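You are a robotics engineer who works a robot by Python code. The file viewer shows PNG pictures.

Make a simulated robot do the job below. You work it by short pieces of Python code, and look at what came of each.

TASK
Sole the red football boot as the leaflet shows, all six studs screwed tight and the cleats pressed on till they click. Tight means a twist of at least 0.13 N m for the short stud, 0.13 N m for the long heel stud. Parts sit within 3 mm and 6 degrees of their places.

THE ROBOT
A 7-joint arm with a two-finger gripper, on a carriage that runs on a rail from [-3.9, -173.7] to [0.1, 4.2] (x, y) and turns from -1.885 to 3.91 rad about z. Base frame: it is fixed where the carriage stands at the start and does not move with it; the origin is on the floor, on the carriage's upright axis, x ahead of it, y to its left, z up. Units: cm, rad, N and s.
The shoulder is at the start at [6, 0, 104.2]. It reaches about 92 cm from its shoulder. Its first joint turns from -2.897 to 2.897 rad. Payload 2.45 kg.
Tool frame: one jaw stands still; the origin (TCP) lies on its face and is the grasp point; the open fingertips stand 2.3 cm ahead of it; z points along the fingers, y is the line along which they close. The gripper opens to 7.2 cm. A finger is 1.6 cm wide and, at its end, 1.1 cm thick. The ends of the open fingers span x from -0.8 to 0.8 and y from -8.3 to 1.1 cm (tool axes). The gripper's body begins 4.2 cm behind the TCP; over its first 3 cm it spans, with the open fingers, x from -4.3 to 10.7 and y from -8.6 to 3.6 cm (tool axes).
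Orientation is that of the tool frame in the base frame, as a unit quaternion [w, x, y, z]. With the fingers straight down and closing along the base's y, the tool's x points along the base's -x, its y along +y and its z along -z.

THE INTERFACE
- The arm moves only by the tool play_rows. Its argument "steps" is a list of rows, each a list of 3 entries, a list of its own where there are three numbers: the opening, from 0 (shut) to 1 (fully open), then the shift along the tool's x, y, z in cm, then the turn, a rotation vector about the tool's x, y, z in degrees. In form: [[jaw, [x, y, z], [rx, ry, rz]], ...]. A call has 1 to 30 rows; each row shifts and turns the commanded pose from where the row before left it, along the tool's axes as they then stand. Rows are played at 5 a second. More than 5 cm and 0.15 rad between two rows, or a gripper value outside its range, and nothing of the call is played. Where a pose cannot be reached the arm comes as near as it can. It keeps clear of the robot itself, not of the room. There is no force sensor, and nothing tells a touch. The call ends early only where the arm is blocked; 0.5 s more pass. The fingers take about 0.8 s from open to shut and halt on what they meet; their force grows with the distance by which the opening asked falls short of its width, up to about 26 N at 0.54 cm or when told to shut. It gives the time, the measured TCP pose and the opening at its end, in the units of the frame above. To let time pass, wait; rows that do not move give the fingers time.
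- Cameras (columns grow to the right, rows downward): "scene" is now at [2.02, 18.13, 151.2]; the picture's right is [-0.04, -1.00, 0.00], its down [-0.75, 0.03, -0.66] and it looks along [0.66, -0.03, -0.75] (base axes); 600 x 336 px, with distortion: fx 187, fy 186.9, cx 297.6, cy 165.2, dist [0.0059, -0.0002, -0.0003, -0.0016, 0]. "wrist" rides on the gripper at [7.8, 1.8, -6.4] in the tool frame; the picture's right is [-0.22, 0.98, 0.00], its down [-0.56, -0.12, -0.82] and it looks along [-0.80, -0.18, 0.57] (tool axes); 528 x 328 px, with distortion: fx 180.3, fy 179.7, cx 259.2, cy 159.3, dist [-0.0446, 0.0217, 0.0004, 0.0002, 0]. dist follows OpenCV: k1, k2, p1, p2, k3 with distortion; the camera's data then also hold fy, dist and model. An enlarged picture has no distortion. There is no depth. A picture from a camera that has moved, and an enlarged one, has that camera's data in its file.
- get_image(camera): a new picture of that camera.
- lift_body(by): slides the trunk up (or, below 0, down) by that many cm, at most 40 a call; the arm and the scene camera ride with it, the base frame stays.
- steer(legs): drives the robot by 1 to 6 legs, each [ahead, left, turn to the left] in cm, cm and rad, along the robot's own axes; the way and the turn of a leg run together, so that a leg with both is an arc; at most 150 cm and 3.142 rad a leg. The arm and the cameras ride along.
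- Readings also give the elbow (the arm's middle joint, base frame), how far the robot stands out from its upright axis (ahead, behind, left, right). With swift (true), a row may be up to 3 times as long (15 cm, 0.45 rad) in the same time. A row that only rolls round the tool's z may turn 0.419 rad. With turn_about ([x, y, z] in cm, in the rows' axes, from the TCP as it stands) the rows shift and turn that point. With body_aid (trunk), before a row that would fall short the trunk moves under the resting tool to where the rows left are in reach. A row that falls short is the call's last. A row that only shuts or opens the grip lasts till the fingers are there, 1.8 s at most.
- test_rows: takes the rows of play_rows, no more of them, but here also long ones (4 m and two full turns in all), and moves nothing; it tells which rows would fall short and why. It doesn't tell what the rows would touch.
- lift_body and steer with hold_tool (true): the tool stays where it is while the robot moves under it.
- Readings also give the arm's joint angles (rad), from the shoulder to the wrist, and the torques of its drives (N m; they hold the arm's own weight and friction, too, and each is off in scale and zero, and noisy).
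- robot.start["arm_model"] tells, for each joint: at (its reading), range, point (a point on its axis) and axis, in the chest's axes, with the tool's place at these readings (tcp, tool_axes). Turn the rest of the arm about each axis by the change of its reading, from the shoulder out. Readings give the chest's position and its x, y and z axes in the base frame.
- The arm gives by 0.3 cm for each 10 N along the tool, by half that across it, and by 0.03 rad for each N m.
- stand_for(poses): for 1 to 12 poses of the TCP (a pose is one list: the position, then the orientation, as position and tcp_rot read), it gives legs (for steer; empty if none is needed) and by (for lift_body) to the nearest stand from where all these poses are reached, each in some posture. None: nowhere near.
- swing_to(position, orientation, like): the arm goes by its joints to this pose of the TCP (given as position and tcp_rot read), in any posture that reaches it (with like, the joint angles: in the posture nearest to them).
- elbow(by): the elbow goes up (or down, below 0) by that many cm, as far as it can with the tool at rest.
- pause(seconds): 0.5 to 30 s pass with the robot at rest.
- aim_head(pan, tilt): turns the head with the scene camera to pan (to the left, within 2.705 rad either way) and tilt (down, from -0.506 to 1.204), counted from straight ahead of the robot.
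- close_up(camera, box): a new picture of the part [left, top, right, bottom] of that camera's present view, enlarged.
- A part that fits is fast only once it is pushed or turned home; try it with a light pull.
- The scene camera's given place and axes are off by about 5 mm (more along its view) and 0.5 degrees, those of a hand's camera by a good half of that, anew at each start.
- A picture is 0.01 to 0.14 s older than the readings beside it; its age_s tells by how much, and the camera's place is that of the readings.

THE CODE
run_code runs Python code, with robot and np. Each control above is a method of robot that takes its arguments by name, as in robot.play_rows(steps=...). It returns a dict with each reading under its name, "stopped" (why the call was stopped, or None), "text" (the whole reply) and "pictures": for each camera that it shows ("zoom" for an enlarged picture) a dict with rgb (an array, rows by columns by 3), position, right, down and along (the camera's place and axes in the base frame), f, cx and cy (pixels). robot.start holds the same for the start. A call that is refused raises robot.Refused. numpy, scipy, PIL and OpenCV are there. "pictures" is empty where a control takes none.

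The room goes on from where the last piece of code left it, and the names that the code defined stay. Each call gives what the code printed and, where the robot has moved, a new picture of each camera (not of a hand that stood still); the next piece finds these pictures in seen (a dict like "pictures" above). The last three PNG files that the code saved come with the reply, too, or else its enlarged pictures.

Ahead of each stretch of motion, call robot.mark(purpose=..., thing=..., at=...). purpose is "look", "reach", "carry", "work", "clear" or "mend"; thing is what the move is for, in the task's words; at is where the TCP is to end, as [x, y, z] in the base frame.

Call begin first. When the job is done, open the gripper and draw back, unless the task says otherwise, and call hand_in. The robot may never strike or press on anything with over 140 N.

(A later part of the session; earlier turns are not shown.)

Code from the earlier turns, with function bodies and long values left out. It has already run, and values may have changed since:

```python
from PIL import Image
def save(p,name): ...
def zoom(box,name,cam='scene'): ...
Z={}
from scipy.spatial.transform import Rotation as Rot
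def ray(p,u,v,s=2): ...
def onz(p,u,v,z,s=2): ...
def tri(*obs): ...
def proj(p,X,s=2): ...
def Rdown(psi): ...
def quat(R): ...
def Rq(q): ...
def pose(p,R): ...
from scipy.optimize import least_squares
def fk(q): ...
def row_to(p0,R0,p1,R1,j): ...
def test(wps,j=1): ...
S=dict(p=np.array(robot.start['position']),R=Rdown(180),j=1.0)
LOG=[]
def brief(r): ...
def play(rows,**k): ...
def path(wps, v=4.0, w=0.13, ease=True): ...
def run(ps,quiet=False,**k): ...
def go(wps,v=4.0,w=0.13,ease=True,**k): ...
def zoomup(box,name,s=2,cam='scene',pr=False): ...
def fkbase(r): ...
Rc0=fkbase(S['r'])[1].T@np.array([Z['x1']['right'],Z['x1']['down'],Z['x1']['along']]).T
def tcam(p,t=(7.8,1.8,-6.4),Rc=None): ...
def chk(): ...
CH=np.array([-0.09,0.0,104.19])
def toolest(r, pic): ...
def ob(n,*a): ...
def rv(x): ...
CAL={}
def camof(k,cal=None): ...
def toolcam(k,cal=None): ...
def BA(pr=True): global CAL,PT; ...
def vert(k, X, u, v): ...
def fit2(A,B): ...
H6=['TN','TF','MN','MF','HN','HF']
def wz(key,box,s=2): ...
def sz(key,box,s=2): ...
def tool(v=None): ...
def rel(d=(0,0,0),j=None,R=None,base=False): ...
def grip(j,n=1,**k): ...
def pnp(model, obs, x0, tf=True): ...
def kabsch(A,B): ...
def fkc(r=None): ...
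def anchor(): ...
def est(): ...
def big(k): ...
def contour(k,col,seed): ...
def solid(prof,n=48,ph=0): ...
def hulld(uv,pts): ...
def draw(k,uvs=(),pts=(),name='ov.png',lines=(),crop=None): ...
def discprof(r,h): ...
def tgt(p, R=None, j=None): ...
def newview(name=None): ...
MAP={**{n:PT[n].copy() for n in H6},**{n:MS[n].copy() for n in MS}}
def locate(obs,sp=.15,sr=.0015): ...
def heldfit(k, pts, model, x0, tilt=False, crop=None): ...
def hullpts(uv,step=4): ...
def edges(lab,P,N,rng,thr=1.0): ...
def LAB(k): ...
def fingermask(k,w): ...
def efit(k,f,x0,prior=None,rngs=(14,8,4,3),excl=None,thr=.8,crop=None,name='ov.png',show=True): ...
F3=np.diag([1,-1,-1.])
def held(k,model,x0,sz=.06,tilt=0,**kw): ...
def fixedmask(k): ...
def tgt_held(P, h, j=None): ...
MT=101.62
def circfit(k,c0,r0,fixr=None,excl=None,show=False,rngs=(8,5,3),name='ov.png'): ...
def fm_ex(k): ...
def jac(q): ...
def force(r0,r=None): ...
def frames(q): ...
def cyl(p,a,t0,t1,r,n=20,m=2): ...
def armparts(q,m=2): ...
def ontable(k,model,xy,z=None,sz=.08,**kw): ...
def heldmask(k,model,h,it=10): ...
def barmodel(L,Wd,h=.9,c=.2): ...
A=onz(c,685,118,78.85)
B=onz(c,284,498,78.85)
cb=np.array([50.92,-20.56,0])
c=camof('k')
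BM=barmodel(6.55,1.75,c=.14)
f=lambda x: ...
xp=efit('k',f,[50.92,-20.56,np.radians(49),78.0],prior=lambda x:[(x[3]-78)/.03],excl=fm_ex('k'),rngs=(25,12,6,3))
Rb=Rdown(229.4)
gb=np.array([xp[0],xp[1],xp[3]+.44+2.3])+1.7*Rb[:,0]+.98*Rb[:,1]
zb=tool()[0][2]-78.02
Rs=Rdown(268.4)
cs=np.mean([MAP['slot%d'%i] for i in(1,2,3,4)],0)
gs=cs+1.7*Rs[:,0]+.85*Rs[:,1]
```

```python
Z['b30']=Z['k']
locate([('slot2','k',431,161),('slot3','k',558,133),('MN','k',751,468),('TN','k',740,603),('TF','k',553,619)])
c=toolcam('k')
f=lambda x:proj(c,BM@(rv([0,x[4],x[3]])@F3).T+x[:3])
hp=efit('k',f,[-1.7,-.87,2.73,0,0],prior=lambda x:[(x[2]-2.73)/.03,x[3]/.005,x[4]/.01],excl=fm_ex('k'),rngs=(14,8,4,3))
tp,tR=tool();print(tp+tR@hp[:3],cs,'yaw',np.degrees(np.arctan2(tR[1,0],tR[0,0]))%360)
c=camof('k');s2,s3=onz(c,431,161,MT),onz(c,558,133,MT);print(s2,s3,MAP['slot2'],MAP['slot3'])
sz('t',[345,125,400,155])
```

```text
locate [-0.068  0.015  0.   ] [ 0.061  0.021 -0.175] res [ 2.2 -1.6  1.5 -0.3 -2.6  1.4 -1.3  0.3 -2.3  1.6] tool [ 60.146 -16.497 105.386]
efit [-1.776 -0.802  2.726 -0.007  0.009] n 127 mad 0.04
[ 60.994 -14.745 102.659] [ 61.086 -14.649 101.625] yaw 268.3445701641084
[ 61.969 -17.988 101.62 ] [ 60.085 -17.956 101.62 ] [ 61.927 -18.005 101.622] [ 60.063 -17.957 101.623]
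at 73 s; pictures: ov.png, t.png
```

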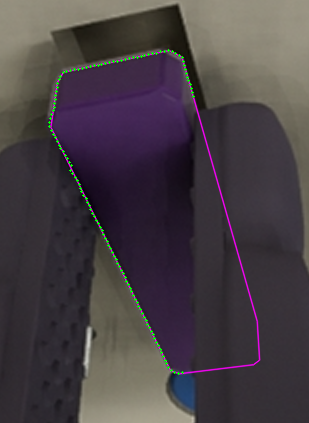

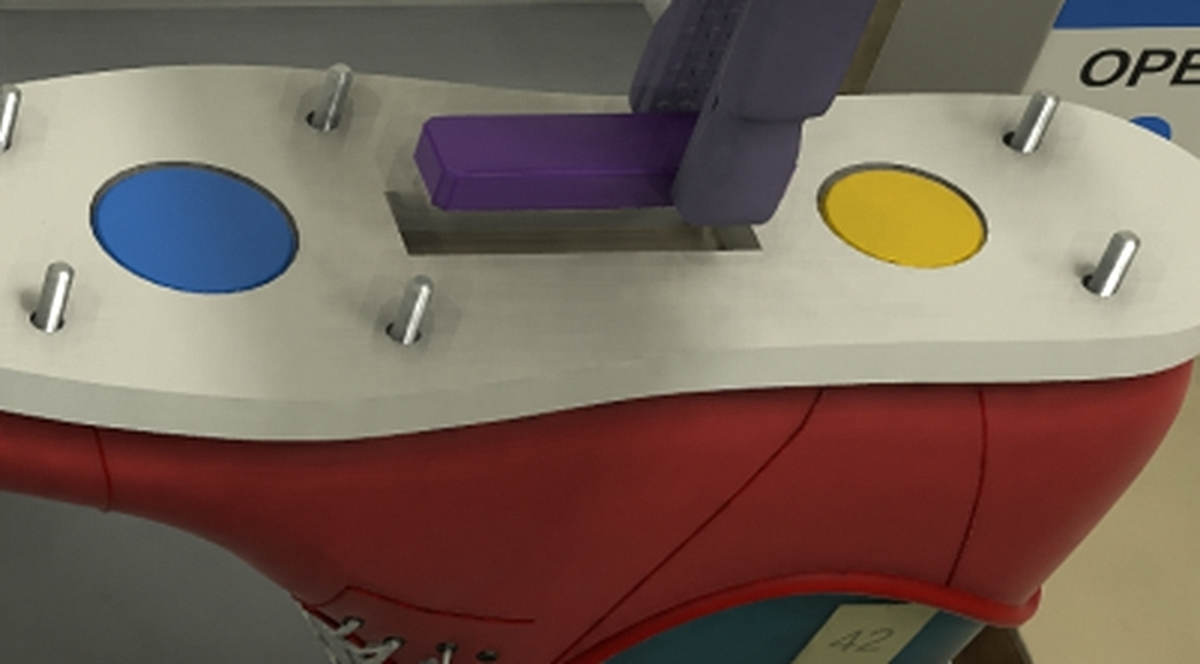

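```python
he=hp[:3]+rv([0,hp[4],hp[3]])@np.array([3.275,0,0]);T=(s2+s3)/2-0.055*Rs[:,0];r0=S['r']
print(he,T,tp+tR@he)
go([tgt_held(T+[0,0,.6],he),tgt_held(T+[0,0,.15],he)],v=.3,ease=False);print(force(r0))
newview();wz('k',[205,70,315,170])
```

```text
[ 1.498 -0.826  2.696] [ 61.029 -17.917 101.62 ] [ 60.924 -18.019 102.689]
t 74.4 pos [60.3, -16.22, 104.35] err [0.006 0.002 0.169] rerr [0.002 0.162 0.141] w 1.7 stop None
  q [0.702, 0.71, 0.691, 1.466, -0.857, 1.344, -1.854] tq [-0.87, -22.57, 4.93, -6.23, -0.08, -0.23, 0.09] chest [-0.08, 0.13, 104.25]
[ 0.215 -0.112 -0.058]
w31 tool [ 60.323 -16.294 104.342] -cmd [ 0.029 -0.072  0.161] rot-cmd [-0.054  0.111  0.189]
at 74 s; pictures: scene, wrist, k.png
```

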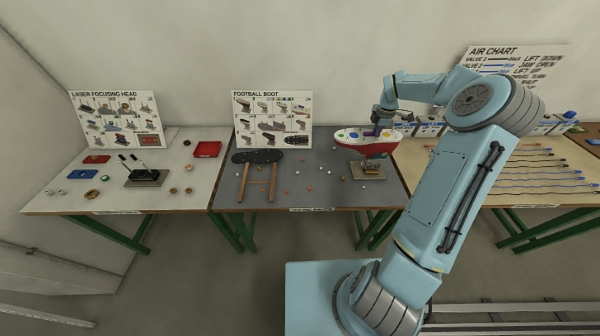

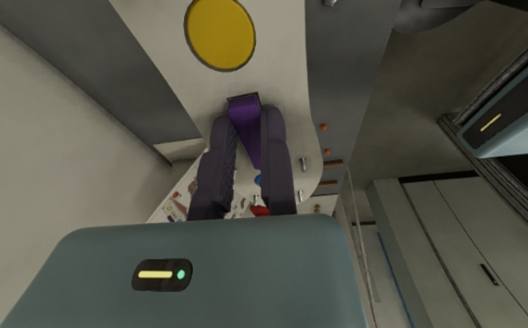

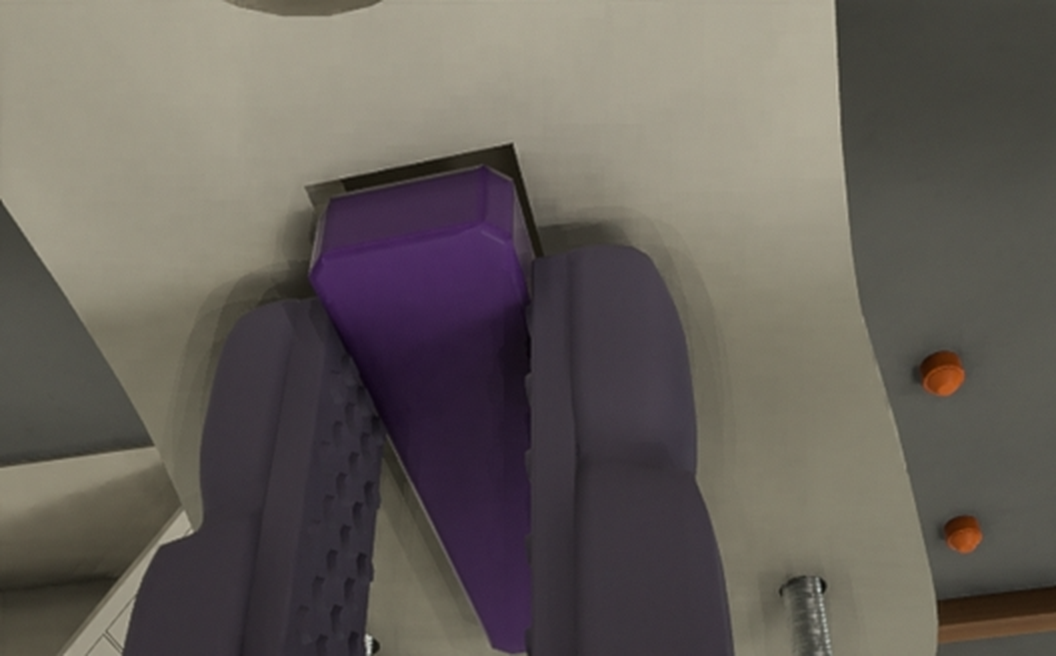

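```python
wz('k2',[235,140,325,210]);sz('t',[355,128,395,150])
c=camof('k');s2,s3=onz(c,305,186,MT),onz(c,514,143,MT);tp,tR=tool();print((s2+s3)/2,np.linalg.norm(s2-s3),tp+tR@he)
print([onz(c,u,v,MT+.05) for u,v in [(330,198),(485,166),(513,180)]])
```

```text
[ 61.085 -17.973 101.62 ] 1.8996021870920015 [ 61.106 -17.814 101.646]
[array([ 61.849, -17.854, 101.67 ]), array([ 60.426, -17.832, 101.67 ]), array([ 60.227, -17.636, 101.67 ])]
at 74 s; pictures: k2.png, t.png
```

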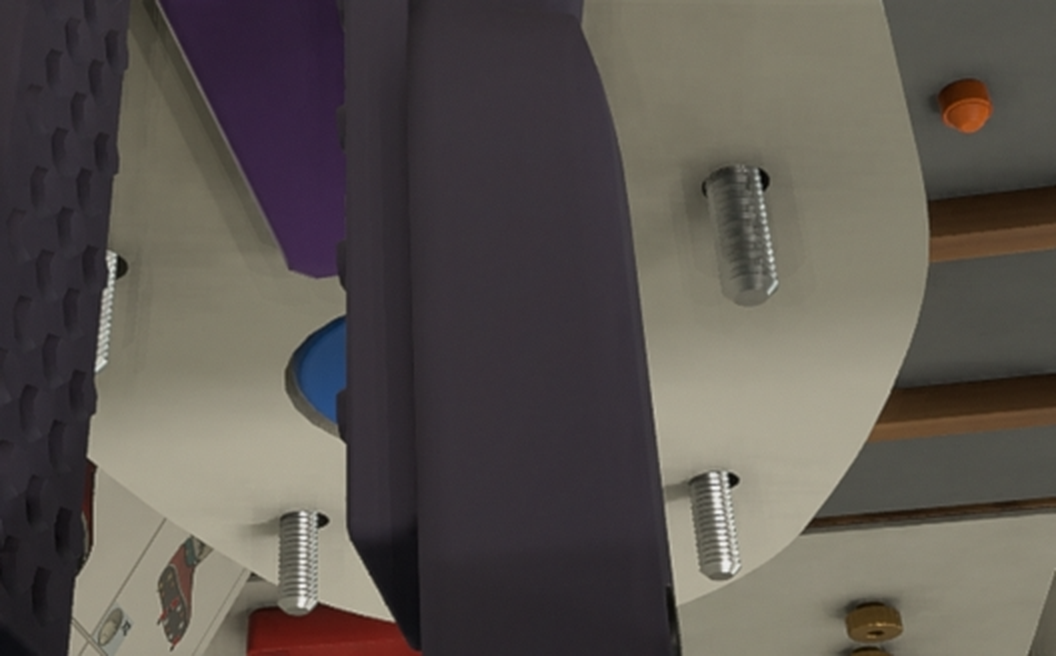

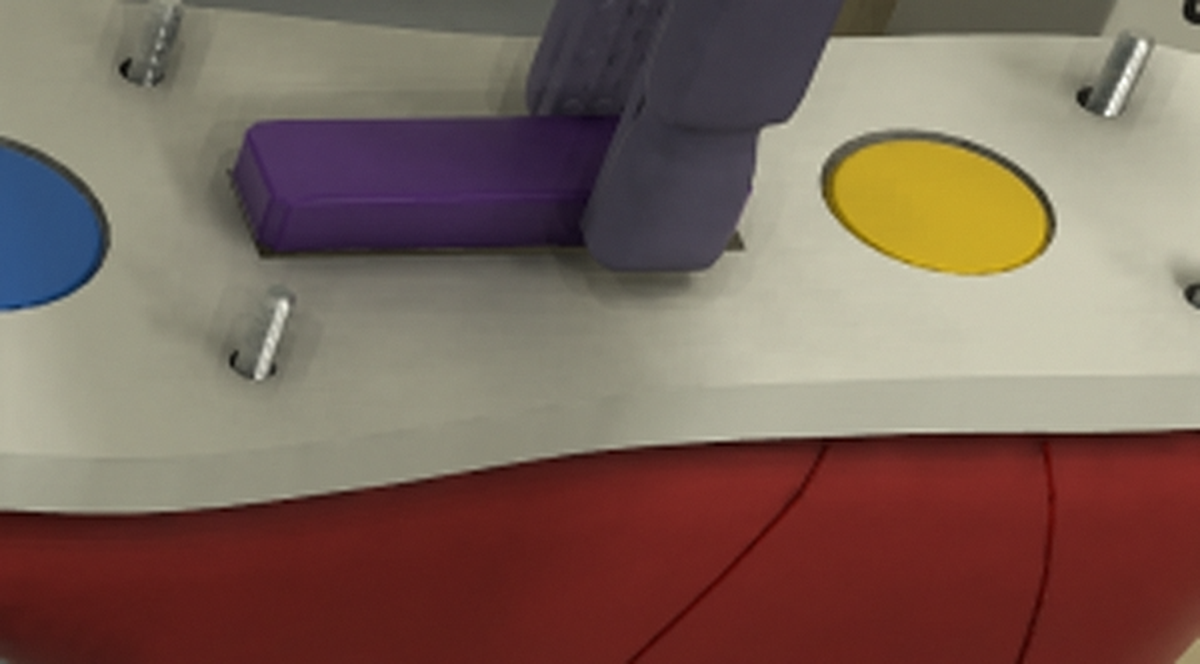

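```python
go([rel((-0.02,-0.04,-0.1),base=True),rel((-0.02,-0.04,-0.4),base=True)],v=.2,ease=False);F=force(r0);print(F)
if F[2]<2.5 and S['r']['position'][2]<104.13:
    robot.mark(purpose='clear',thing='purple bar',at=[60.2,-16.3,107])
    run([rel((-0.04,0,0.03),j=0.33,base=True)]*2,quiet=True)
    go([rel((-0.05,0,0.8),j=0.36,base=True),rel((-0.05,0,3.4),j=0.45,base=True)],v=1.5)
newview();sz('t',[328,120,406,164])
```

```text
t 75.4 pos [60.43, -16.4, 103.97] err [ 0.156 -0.138  0.189] rerr [-0.16   0.164  0.141] w 1.7 stop None
  q [0.702, 0.714, 0.689, 1.471, -0.857, 1.333, -1.845] tq [-1.81, -22.49, 4.85, -6.06, -0.1, -0.23, 0.1] chest [-0.04, -0.04, 104.26]
[-0.009 -0.431  0.491]
t 77.5 pos [60.21, -16.36, 107.51] err [ 0.026 -0.098  0.299] rerr [-0.082 -0.08   0.061] w 3.5 stop None
  q [0.703, 0.674, 0.693, 1.424, -0.85, 1.421, -1.909] tq [-1.02, -22.54, 4.73, -6.32, -0.12, -0.22, 0.02] chest [-0.04, -0.04, 104.27]
w32 tool [ 60.189 -16.385 107.425] -cmd [ 0.005 -0.123  0.214] rot-cmd [-0.071 -0.073  0.099]
at 78 s; pictures: scene, wrist, t.png
```

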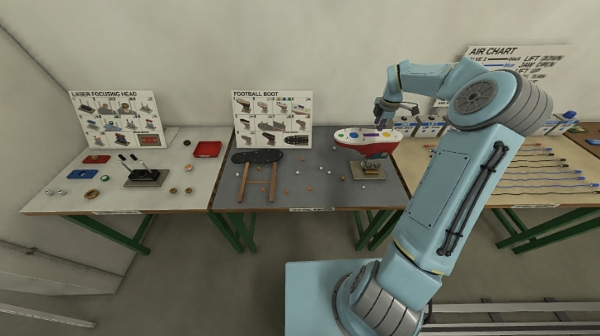

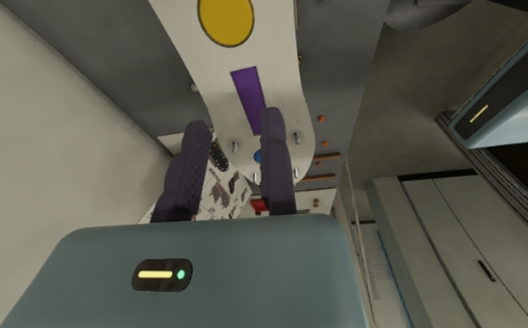

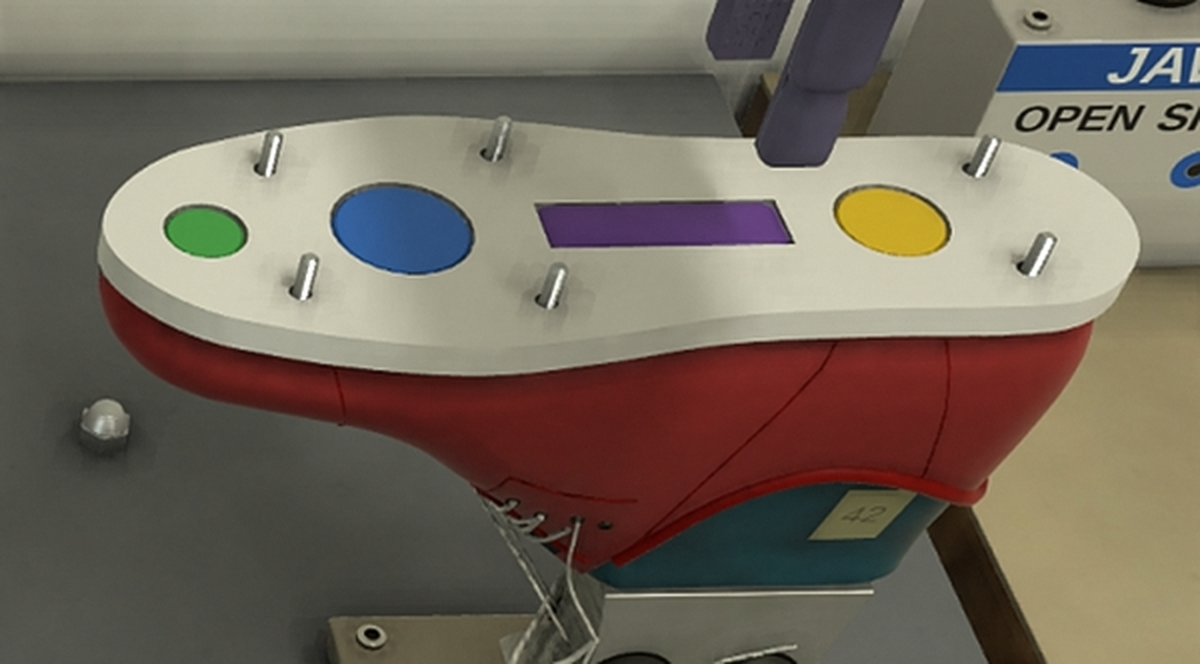

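```python
wz('b32',[215,120,325,190]);sz('bk1',[228,146,262,168]);sz('bk2',[252,145,286,167])
```

```text
at 78 s; pictures: b32.png, bk1.png, bk2.png
```

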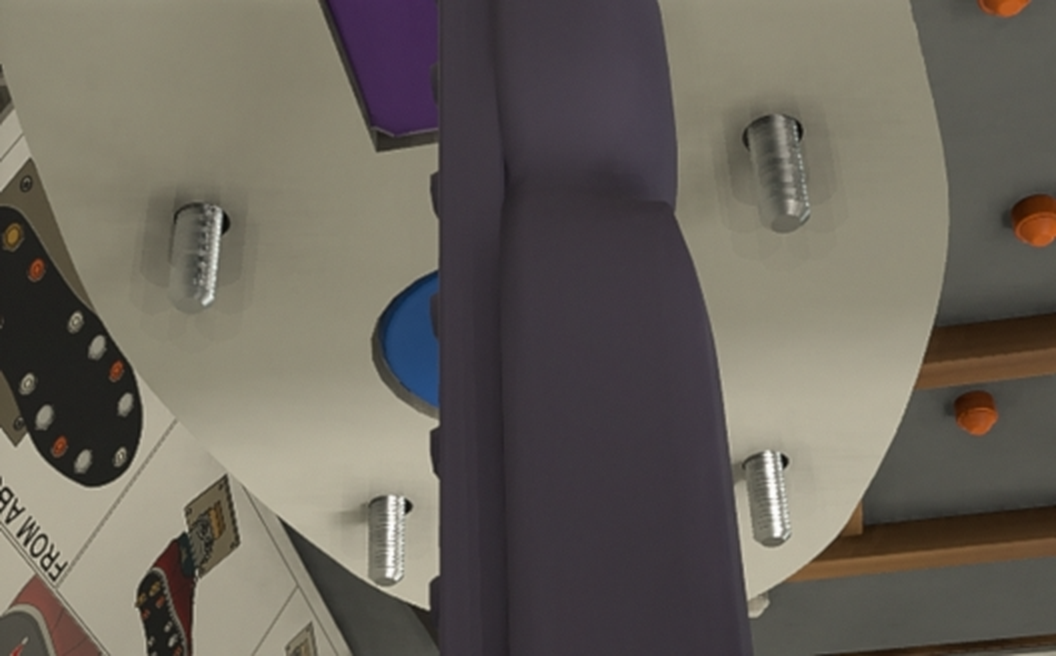

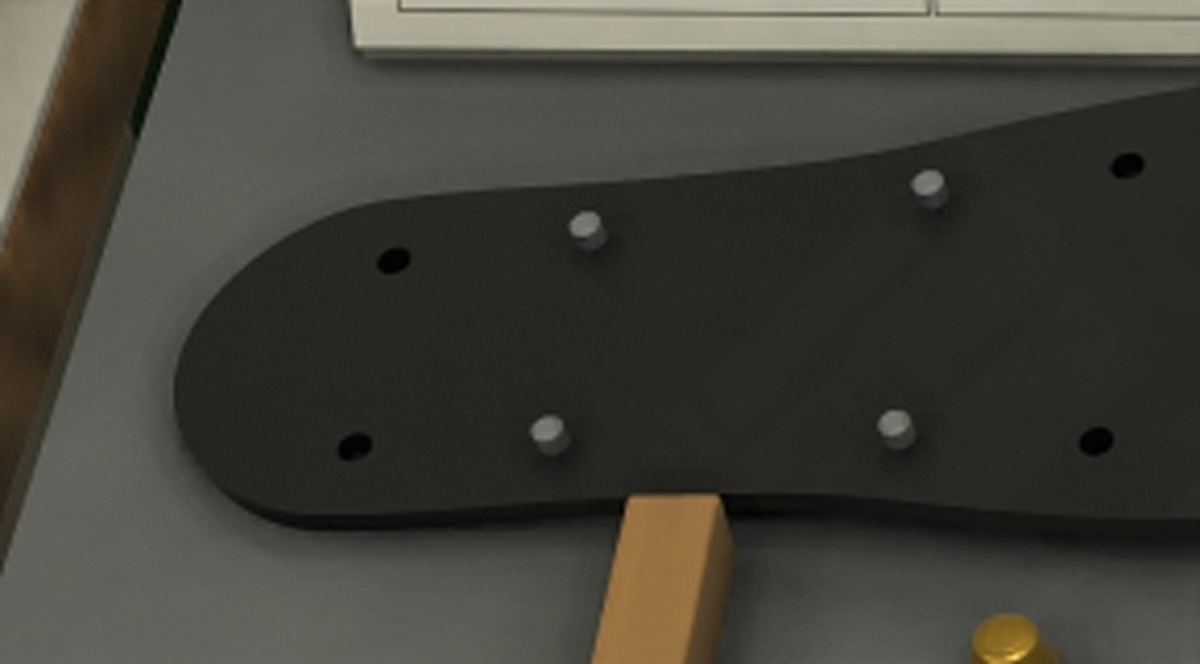

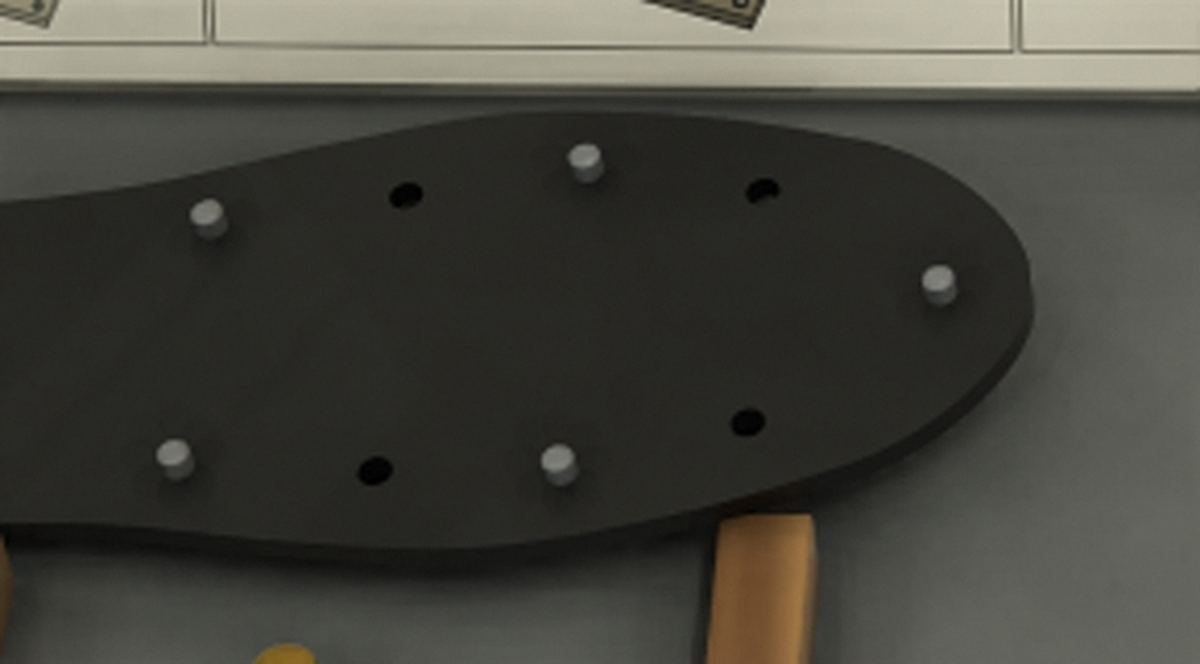

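```python
ob('MN',('b32',785,223),('b30',751,468));ob('TN',('b32',773,540),('b30',740,603));ob('TF',('b32',387,580),('b30',553,619));ob('MF',('b32',190,303))
ob('sc2',('b28',46,467));ob('gold1',('c28',227,428))
keep=dict(CAL['v']);BA(False);print(CAL['tc'],CAL['gap'],np.degrees(Rot.from_matrix(CAL['Rc']@Rc0.T).as_rotvec()),CAL['st'],[(v,CAL['v'][v][:3]) for v in ('w28','w30','w32')]);print([(n,PT[n]) for n in H6+['sc1','sc2','sc3','gold1']])
for n in H6+['sc1','sc2','sc3']: MAP[n]=PT[n].copy()
HOLE=dict(TN=(6.53,2.62),TF=(6.53,-2.62),MN=(0,3.12),MF=(0,-3.12),HN=(-13.31,2.125),HF=(-13.31,-2.125))
th,R2,t2,e=fit2([HOLE[n] for n in H6],[PT[n] for n in H6]);print('boot',np.degrees(th),t2,e.ravel())
BO=[('HN','bk1',394,260),('HF','bk1',355,446),('MN','bk1',1128,165),('MF','bk1',1096,441),('MN','bk2',406,195),('MF','bk2',375,470),('TN','bk2',763,191),('TF','bk2',748,422),
 ('TF','w3',729,389),('TN','w3',675,467),('MF','w3',861,355),('TF','y3',855,338),
 ('hN','bk1',586,223),('hF','bk1',548,428),('wN','bk1',928,182),('wF','bk1',895,422),('wN','bk2',207,212),('wF','bk2',174,452),('fN','bk2',585,156),('fF','bk2',559,457),('t','bk2',939,278),
 ('t','w3',647,443),('t','y3',903,495),('fF','w3',807,365),('fF','y3',978,142),('fN','w3',729,469),('wN','w3',858,435),('wF','w3',931,349),('hN','w3',978,407)]
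def solemodel(y):
    m={n:np.array([*HOLE[n],0]) for n in HOLE}
    m['t']=np.array([y[0],0,y[7]])
    for i,n in enumerate('fwh'): m[n+'N']=np.array([y[1+2*i],y[2+2*i],y[7]]);m[n+'F']=np.array([y[1+2*i],-y[2+2*i],y[7]])
    return m
def fitsole(BO,x0):
    def res(x):
        m=solemodel(x[6:]);R=rv(x[3:6])@rv([0,0,-np.pi/2]);return np.concatenate([proj(camof(k),R@m[n]+x[:3])-[u,v] for n,k,u,v in BO])
    s=least_squares(res,x0,loss='soft_l1',f_scale=2);print(s.x[:3],np.degrees(s.x[3:6]),s.x[6:],'rms',np.std(s.fun));return s.x
xs=fitsole(BO,[72,34.5,80,0,0,0,9.8,3.3,3.4,-3.3,2.7,-9.7,2.3,.5])
SM=solemodel(xs[6:]);Rk=rv(xs[3:6])@rv([0,0,-np.pi/2]);print({n:Rk@SM[n]+xs[:3] for n in SM});print(Rk)
```

```text
[ 7.505  1.577 -6.057] 0.12236918739956253 [ 0.291 -0.378  0.239] [-0.039  0.032  0.471] [('w28', array([ 0.003,  0.057, -0.01 ])), ('w30', array([0.031, 0.015, 0.032])), ('w32', array([-0.037, -0.042,  0.001]))]
[('TN', array([ 58.785,  -4.057, 102.794])), ('TF', array([ 64.007,  -4.178, 102.791])), ('MN', array([ 58.125, -10.566, 102.787])), ('MF', array([ 64.36 , -10.73 , 102.775])), ('HN', array([ 58.799, -23.91 , 102.797])), ('HF', array([ 63.043, -24.018, 102.775])), ('sc1', array([ 56.325, -12.169,  79.516])), ('sc2', array([ 56.014, -25.803,  79.514])), ('sc3', array([ 65.952, -12.436,  79.517])), ('gold1', array([55.84 , -5.865, 80.068]))]
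boot 88.62268643108442 [ 61.241 -10.651] [-0.006 -0.002  0.01  -0.007 -0.003 -0.01  -0.     0.004 -0.003  0.005  0.002  0.01 ]
[71.841 34.464 80.046] [-4.805 -5.011 -1.199] [ 9.799  3.324  3.394 -3.478  2.709 -9.671  2.308  0.391] rms 0.9072637580566553
{'TN': array([74.29 , 27.913, 80.818]), 'TF': array([69.071, 28.003, 80.356]), 'MN': array([74.948, 34.41 , 80.321]), 'MF': array([68.734, 34.517, 79.772]), 'HN': array([74.284, 47.687, 79.132]), 'HF': array([70.051, 47.761, 78.758]), 't': array([71.567, 24.734, 81.245]), 'fN': array([75.106, 31.127, 81.008]), 'fF': array([68.346, 31.244, 80.41 ]), 'wN': array([74.591, 37.915, 80.385]), 'wF': array([69.195, 38.008, 79.908]), 'hN': array([74.344, 44.092, 79.838]), 'hF': array([69.746, 44.172, 79.431])}
[[-0.025  0.996 -0.086]
 [-0.996 -0.017  0.085]
 [ 0.083  0.088  0.993]]
at 78 s; pictures: none, as the robot has not moved
```

```python
robot.mark(purpose='reach',thing='black outsole',at=[68.7,38.2,81.8])
rb=S['r'];r=robot.steer(legs=[[0.09,4.1,0]]);S['r']=r;LOG.append(r);print(r['text']);print(rb['position'],rb['joint angles'])
sz('t',[328,120,406,164]);sz('t2',[222,140,330,208]);print(Z['t']['position'],Z['t']['right'],Z['t']['along'])
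```

```text
t: 78.8
position: [60.26, -12.52, 107.41]
tcp_rot: [0.0, -0.698, 0.717, 0.0]
width: 3.29
joint angles: [0.705, 0.674, 0.693, 1.426, -0.848, 1.419, -1.909]
joint torques: [-1.43, -22.03, 4.75, -6.66, -0.12, -0.19, 0.05]
elbow: [28.77, -12.08, 133.84]
trunk travel left (down, up): [-52.5, 6.5]
robot x, y, heading: [-0.03, 4.49, -0.002]
stands out: [68.0, 22.8, 22.8, 199.0]
chest position: [0.14, 3.99, 104.15]
chest axes: [[1.0, -0.0001, 0.0], [0.0001, 1.0, 0.0001], [0.0, -0.0001, 1.0]]
head pan, tilt: [-0.042, 0.853]
[60.21, -16.36, 107.51] [0.703, 0.674, 0.693, 1.424, -0.85, 1.421, -1.909]
[  2.12  22.06 151.19] [-0.042 -0.999 -0.   ] [ 0.657 -0.027 -0.754]
at 79 s; pictures: scene, wrist, t.png, t2.png
```

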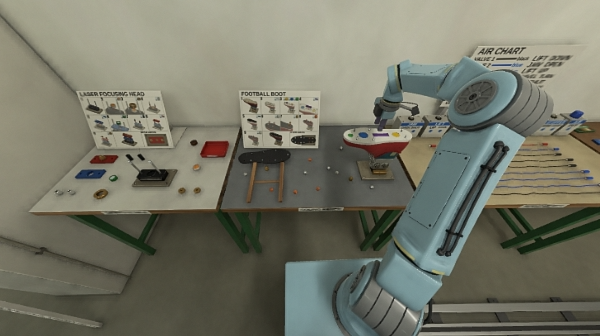

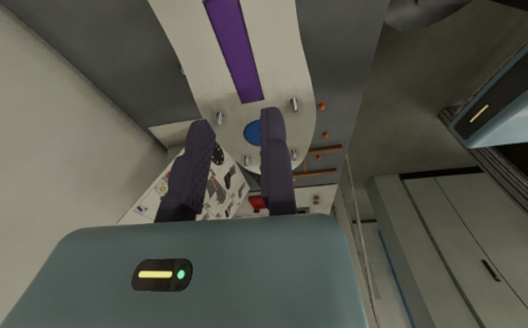

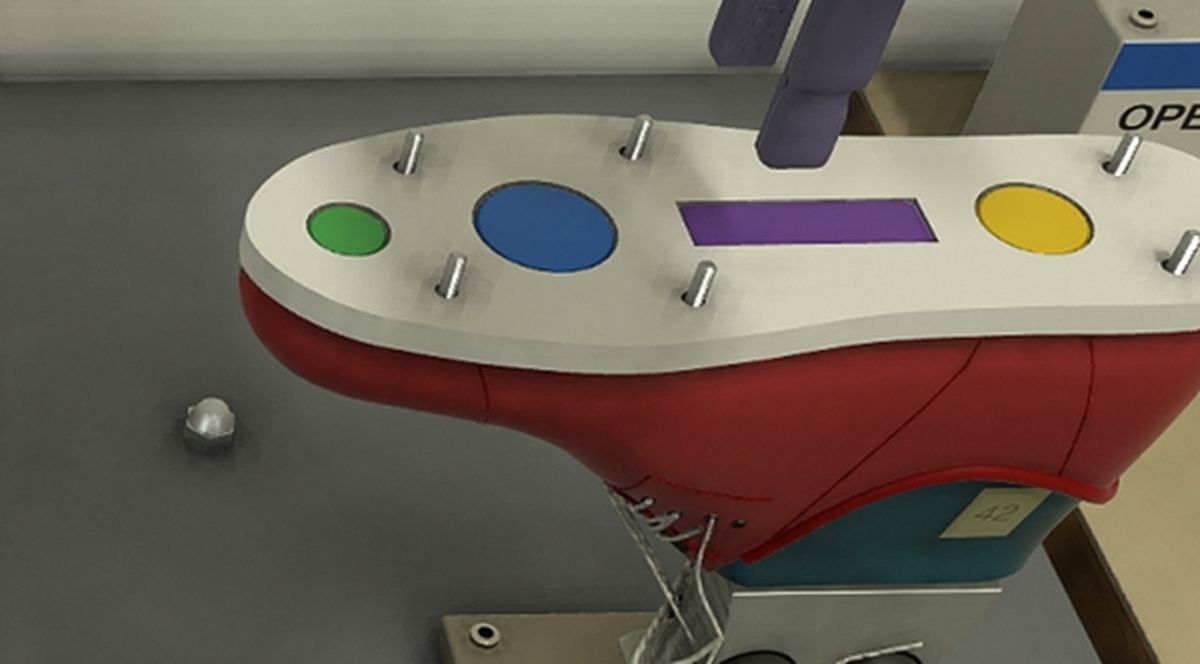

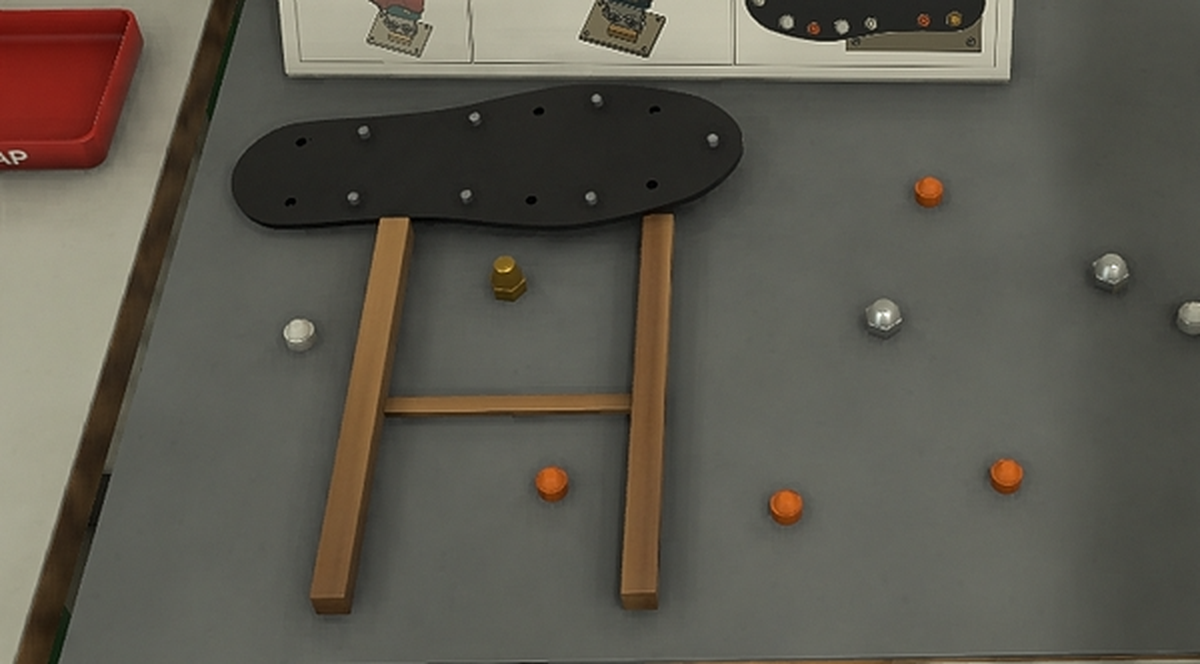

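```python
Z['t']['view']='s';Z['t2']['view']='s'
mo=[(PT['TN'],'t',457,257),(PT['TF'],'t',416,133),(PT['MN'],'t',709,264),(PT['MF'],'t',645,118),(PT['HF'],'t',1133,135),(PT['sc3'],'t',484,634),(PT['gold2'],'t2',505,264)]+[(Rk@SM[n]+xs[:3],'t2',u,v) for n,u,v in [('HN',301,142),('HF',291,202),('MF',531,200),('TN',655,110),('TF',652,185)]]
def res(x):
    return np.concatenate([proj(camof(k),rv([0,0,x[2]]).T@(X-[x[0],x[1],0]))-[u,v] for X,k,u,v in mo])
s=least_squares(res,[0,4,0]);print(s.x,s.fun.round(1))
DB_=np.array([s.x[0],s.x[1],0])+np.cross([0,0,s.x[2]],[60,0,0])*0
CH0=CH.copy();CH=CH0+np.array([0.09,4.0,0])
_camof=camof
def camof(k,cal=None):
    p=Z[k] if isinstance(k,str) else k
    if p['view']=='s2':
        c=_camof({**p,'view':'s'},cal);R=rv([0,0,SB[2]])
        return {**c,'position':R@c['position']+[SB[0],SB[1],0],'right':R@c['right'],'down':R@c['down'],'along':R@c['along']}
    return _camof(p,cal)
SB=s.x.copy()
def sz(key,box,s=2):
    Z[key]=zoomup(box,key+'.png',s=s);Z[key]['view']='s2';return Z[key]
Z['t']['view']='s2';Z['t2']['view']='s2'
S['p']=S['p']+[0.09,4.0,0]
nk=Rk[:,2];Rg=np.stack([Rk[:,0],-Rk[:,1],-nk],1)
pg=lambda h:Rk@np.array([SM['wF'][0],SM['wF'][1]-.25-.15,2.3+h])+xs[:3]
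print(Rg,pg(0))
test([([61,10,107],Rdown(268.4)),([66,32,97],Rg),(pg(6),Rg),(pg(0),Rg)])
```

```text
[0.095 3.92  0.   ] [ 0.9 -1.9 -0.9 -0.8 -0.9  0.9 -0.2  0.6  0.6  0.7  0.9 -0.2 -0.6  0.4  0.2 -0.1 -0.9  0.6  0.3  0.4  0.2 -0.1  0.5 -0.3]
[[-0.025 -0.996  0.086]
 [-0.996  0.017 -0.085]
 [ 0.083 -0.088 -0.993]] [68.631 38.177 81.768]
every row is in reach
at 79 s; pictures: scene, wrist
```

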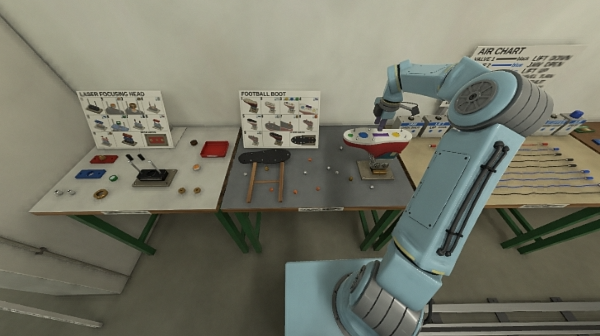

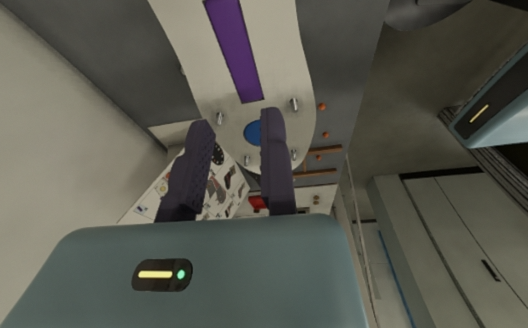

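```python
CH=CH0+np.array([0.095,3.92,0]);S['p']=S['p']+[0,-0.08,0]
go([([61,8,108],Rdown(268.4),0.7),([66,33,96],Rg,0.94),(pg(3.5),Rg,0.94)],quiet=True)
go([(pg(1.8),Rg,0.94)],v=.6,ease=False)
newview();wz('k',[110,0,400,180]);Z['bkA']=Z['k']
```

```text
t 83.8 pos [68.31, 38.11, 83.58] err [-0.166 -0.219  0.025] rerr [ 0.019 -0.1   -0.012] w 6.77 stop None
  q [-0.365, 1.299, 0.504, 0.787, -1.051, 1.358, -1.129] tq [-1.64, -30.45, 3.65, -6.34, -0.37, -0.15, 0.05] chest [0.11, 3.92, 104.11]
w33 tool [68.286 38.041 83.602] -cmd [-0.19  -0.288  0.047] rot-cmd [ 0.007  0.004 -0.06 ]
at 84 s; pictures: scene, wrist, k.png
```

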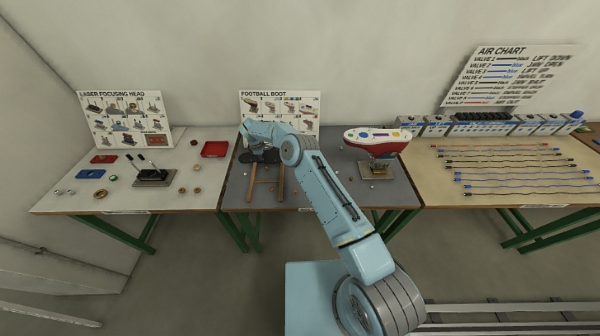

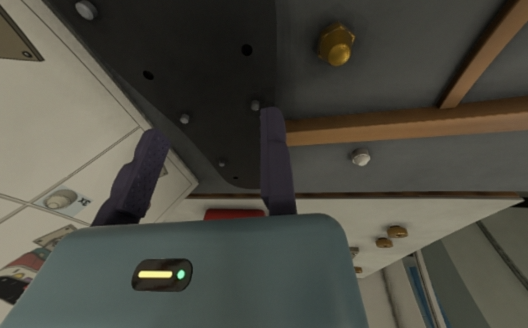

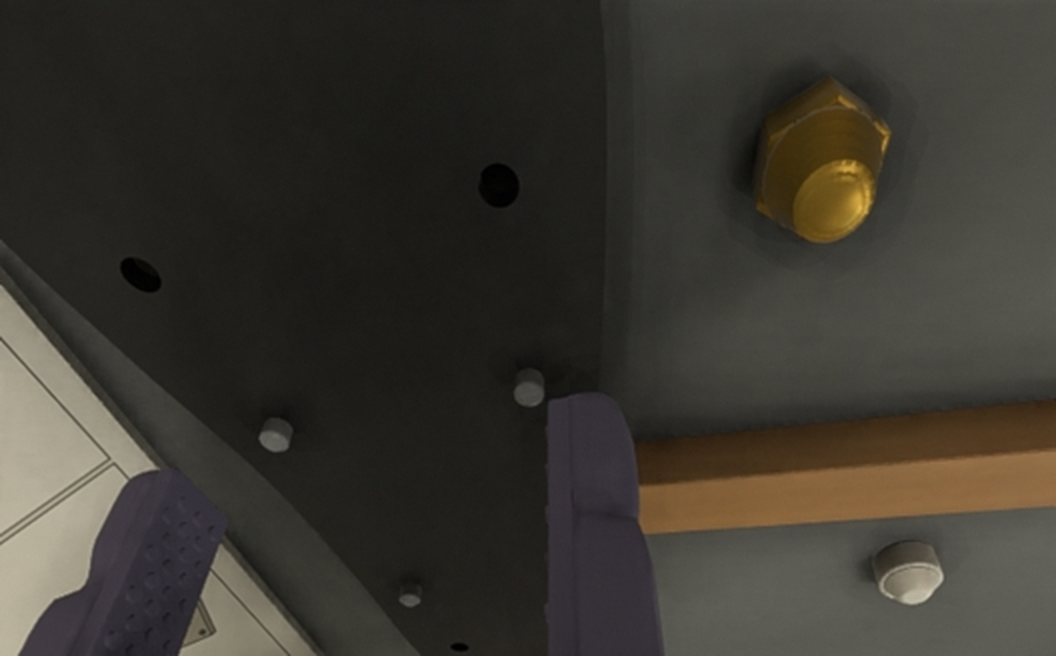

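```python
def bright(k,g=2.5):
    im=big(k).astype(float);Image.fromarray(np.clip(im*g,0,255).astype(np.uint8)).save(k+'.png')
wz('k1',[130,35,280,130]);bright('k1');wz('k2',[55,0,175,90]);bright('k2');wz('k3',[200,145,270,190]);bright('k3')
```

```text
at 84 s; pictures: k1.png, k2.png, k3.png
```

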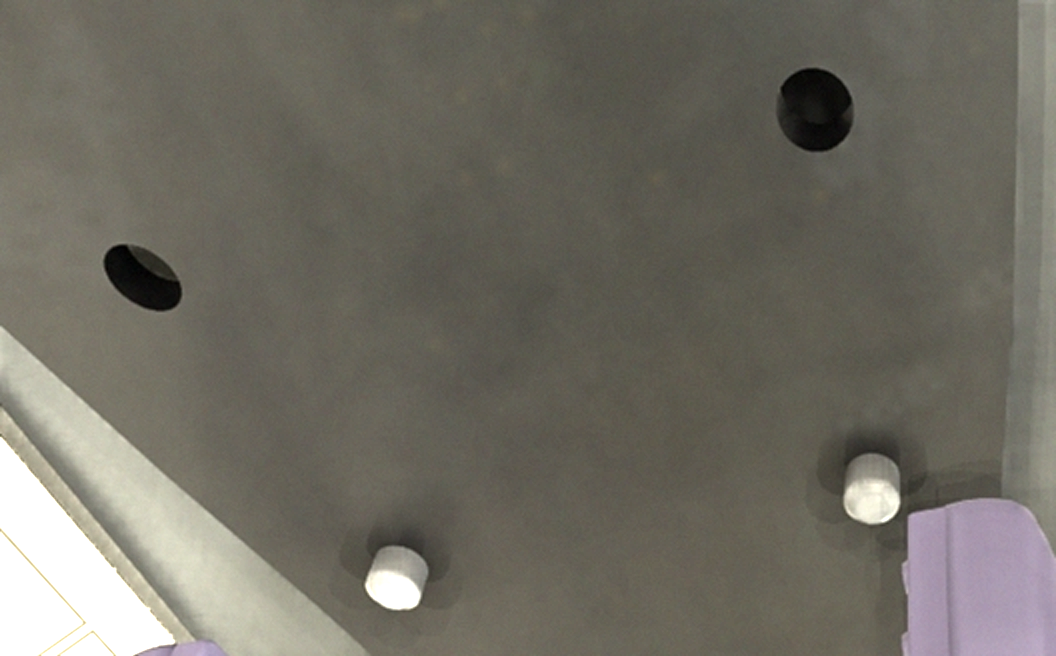

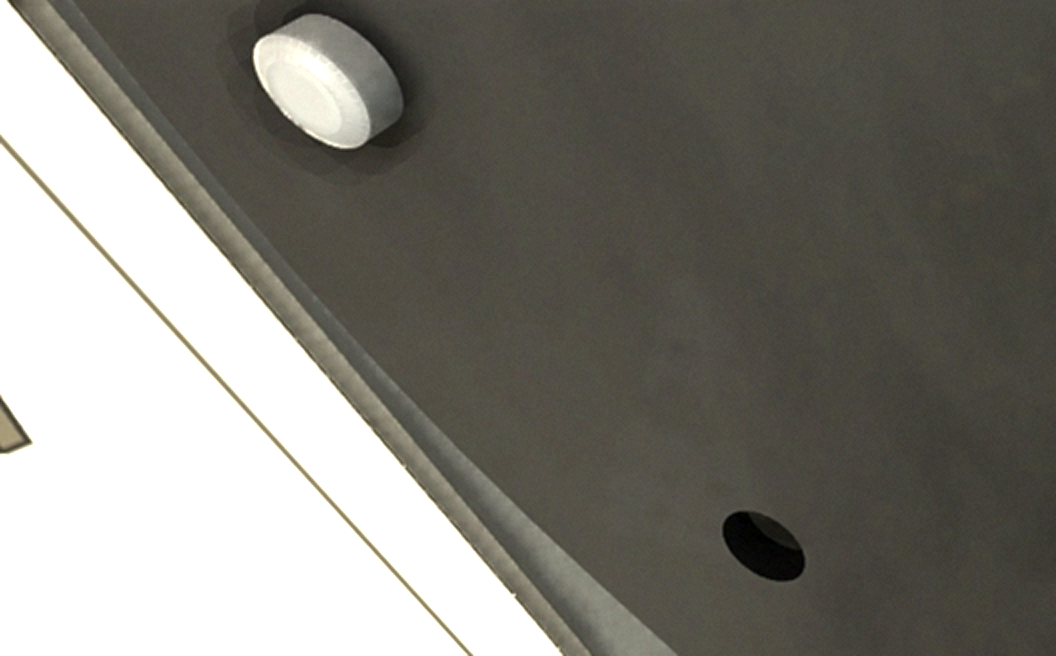

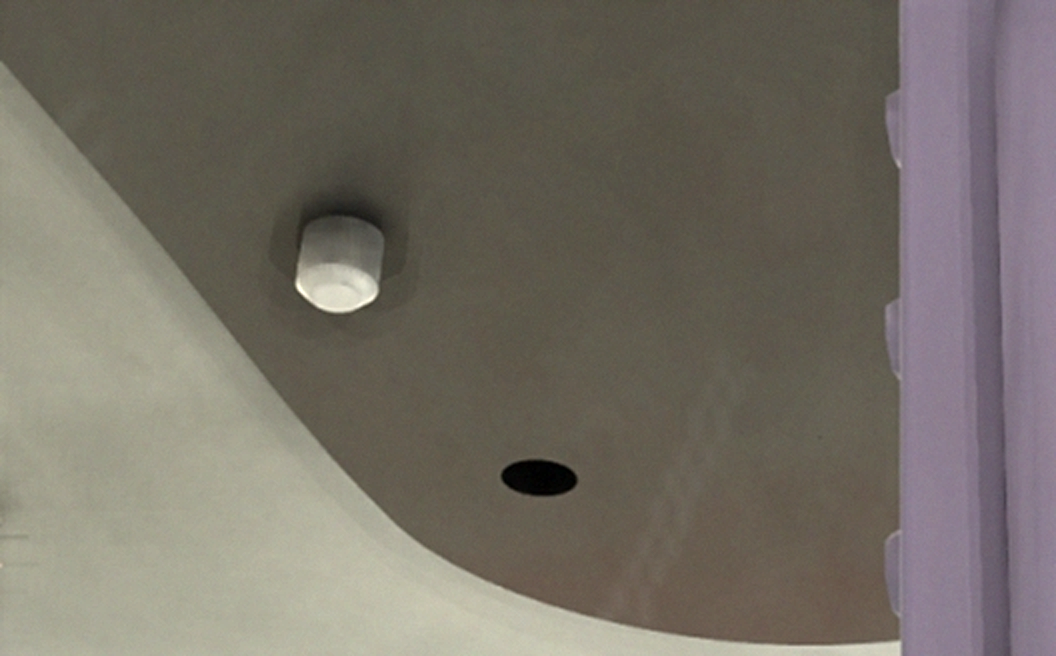

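```python
for k in ('k1','k2','k3'): Z['bk'+k]=Z[k]
BO2=[('wF','bkk1',872,504),('wN','bkk1',394,594),('fN','bkk2',303,96),('hN','bkk3',337,296),('MF','bkk1',815,109),('MN','bkk1',143,277),('HN','bkk3',539,478)]
def fitsole2(BO,x0,v):
    def res(x):
        CAL['v'][v]=x[14:];m=solemodel(x[6:14]);R=rv(x[3:6])@rv([0,0,-np.pi/2])
        return np.concatenate([(proj(camof(k),R@m[n]+x[:3])-[u,w])/1.2 for n,k,u,w in BO]+[x[14:]/[.1,.1,.1,.0015,.0015,.0015]])
    s=least_squares(res,list(x0)+[0]*6,loss='soft_l1',f_scale=2);res(s.x);print(s.x[:3],np.degrees(s.x[3:6]),s.x[6:14],s.x[14:],'res',s.fun[-20:-6].round(1));return s.x[:14]
xs=fitsole2(BO+BO2,xs,'w33');SM=solemodel(xs[6:]);Rk=rv(xs[3:6])@rv([0,0,-np.pi/2])
tp,tR=tool()
for n in ('wF','wN','MF','MN','HN'): print(n,tR.T@(Rk@SM[n]+xs[:3]-tp))
c=camof('bkk2')
f=lambda x:proj(c,(solid([(x[0],0),(x[0],x[1]),(x[2],x[3])])+[SM['fN'][0]+x[4],SM['fN'][1]+x[5],0])@Rk.T+xs[:3])
efit('bkk2',f,[.25,.33,.15,.42,0,0],prior=lambda x:[x[4]/.02,x[5]/.02,(x[2]-.15)/.01,(x[3]-x[1]-.1)/.01],show=False)
```

```text
[71.849 34.453 80.016] [-4.757 -5.024 -1.142] [ 9.798  3.307  3.416 -3.493  2.698 -9.71   2.316  0.439] [ 0.11   0.099  0.028 -0.     0.    -0.002] res [-0.2  0.  -1.3 -0.5  0.5 -0.5 -0.1 -3.5  1.5  0.7 -1.9  2.4  0.3  1.1]
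wF [-0.203 -0.484  3.756]
wN [-0.222 -5.88   3.752]
MF [ 3.29  -0.075  4.2  ]
MN [ 3.268 -6.315  4.195]
HN [-10.038  -5.272   4.177]
efit [ 0.279  0.406  0.15   0.506 -0.005 -0.036] n 108 mad 0.02
at 84 s; pictures: none, as the robot has not moved
```

```python
r0=S['r']
go([rel((-0.2,-0.12,0.9),j=0.89),rel((-0.2,-0.12,1.7),j=0.89)],v=.45,ease=False);print(force(r0))
newview();wz('k1',[125,45,285,150]);bright('k1',2.2)
```

```text
t 84.9 pos [68.83, 38.19, 81.92] err [ 0.083 -0.192  0.059] rerr [ 0.021  0.062 -0.019] w 6.45 stop None
  q [-0.377, 1.342, 0.497, 0.733, -1.051, 1.36, -1.145] tq [-1.28, -31.67, 3.61, -5.91, -0.35, -0.3, 0.11] chest [0.12, 3.92, 104.11]
[-0.243 -0.194 -0.053]
w34 tool [68.811 38.159 81.962] -cmd [ 0.064 -0.224  0.101] rot-cmd [-0.036 -0.02  -0.058]
at 85 s; pictures: scene, wrist, k1.png
```

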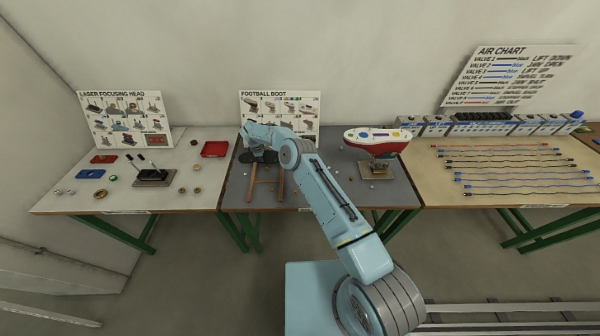

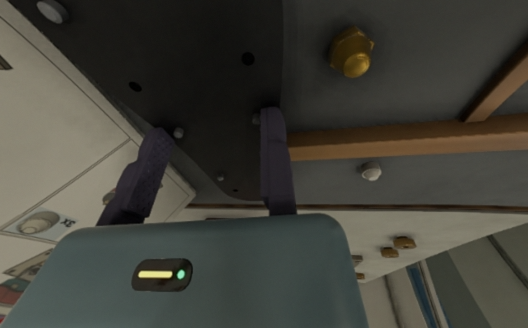

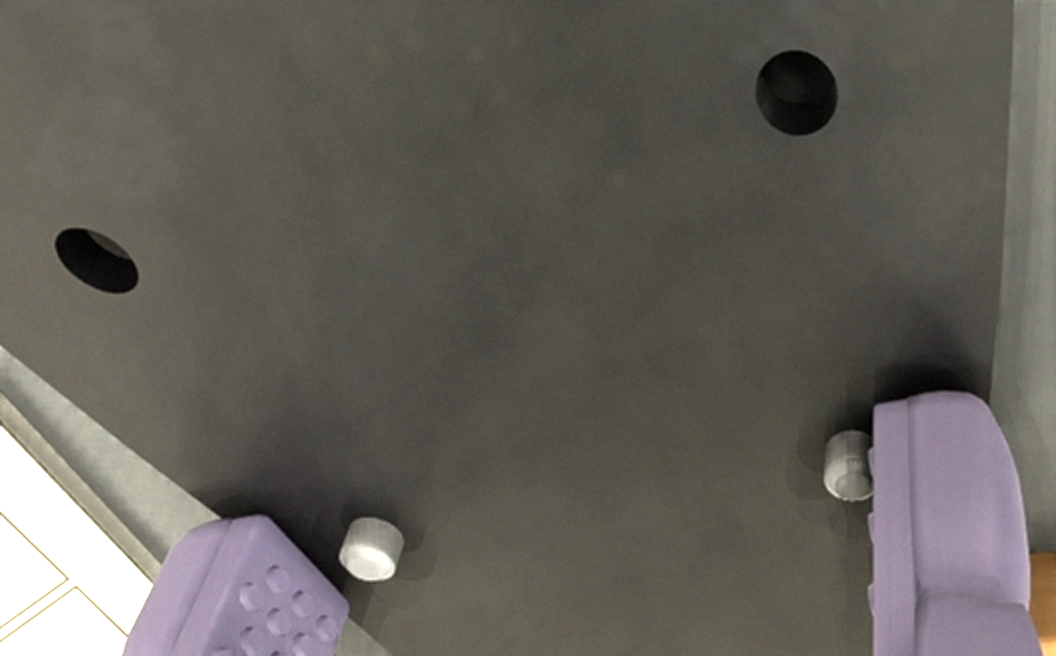

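```python
for n in SM: MAP['k'+n]=Rk@SM[n]+xs[:3]
locate([('kMF','k1',796,92),('kMN','k1',97,260),('kwF','k1',852,483),('kwN','k1',368,566)])
tp,tR=tool()
for n in ('wF','wN','MF','MN','HN'): print(n,tR.T@(MAP['k'+n]-tp))
```

```text
locate [-0.036  0.164 -0.081] [-0.028 -0.011 -0.049] res [ 1.7  1.2 -0.7  1.6 -0.3 -1.5 -1.2 -2.1] tool [68.774 38.323 81.881]
wF [ 0.133 -0.263  2.003]
wN [ 0.118 -5.659  2.003]
MF [3.626 0.15  2.449]
MN [ 3.609 -6.09   2.45 ]
HN [-9.698 -5.059  2.421]
at 85 s; pictures: none, as the robot has not moved
```

```python
go([rel((0.1,0.06,0.18),j=0.88)],v=.2,ease=False);print(force(r0))
grip(0);print(force(r0))
newview();wz('k1',[125,45,285,150]);bright('k1',2.2)
```

```text
t 85.7 pos [68.66, 38.1, 81.7] err [-0.041 -0.169  0.014] rerr [ 0.019 -0.093  0.069] w 6.37 stop None
  q [-0.372, 1.337, 0.497, 0.75, -1.049, 1.346, -1.134] tq [-1.14, -30.88, 3.58, -5.67, -0.35, -0.25, 0.14] chest [0.11, 3.92, 104.11]
[-0.096  0.031  0.809]
t 86.7 pos [68.68, 38.1, 81.72] err [-0.021 -0.169  0.034] rerr [ 0.181 -0.095  0.076] w 5.83 stop None
  q [-0.372, 1.337, 0.497, 0.752, -1.049, 1.344, -1.134] tq [-1.3, -30.66, 3.64, -6.19, -0.34, -0.18, 0.07] chest [0.11, 3.92, 104.1]
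[-0.009  0.059  0.098]
w35 tool [68.709 38.027 81.8  ] -cmd [ 0.008 -0.242  0.115] rot-cmd [ 0.046 -0.128  0.04 ]
at 87 s; pictures: scene, wrist, k1.png
```

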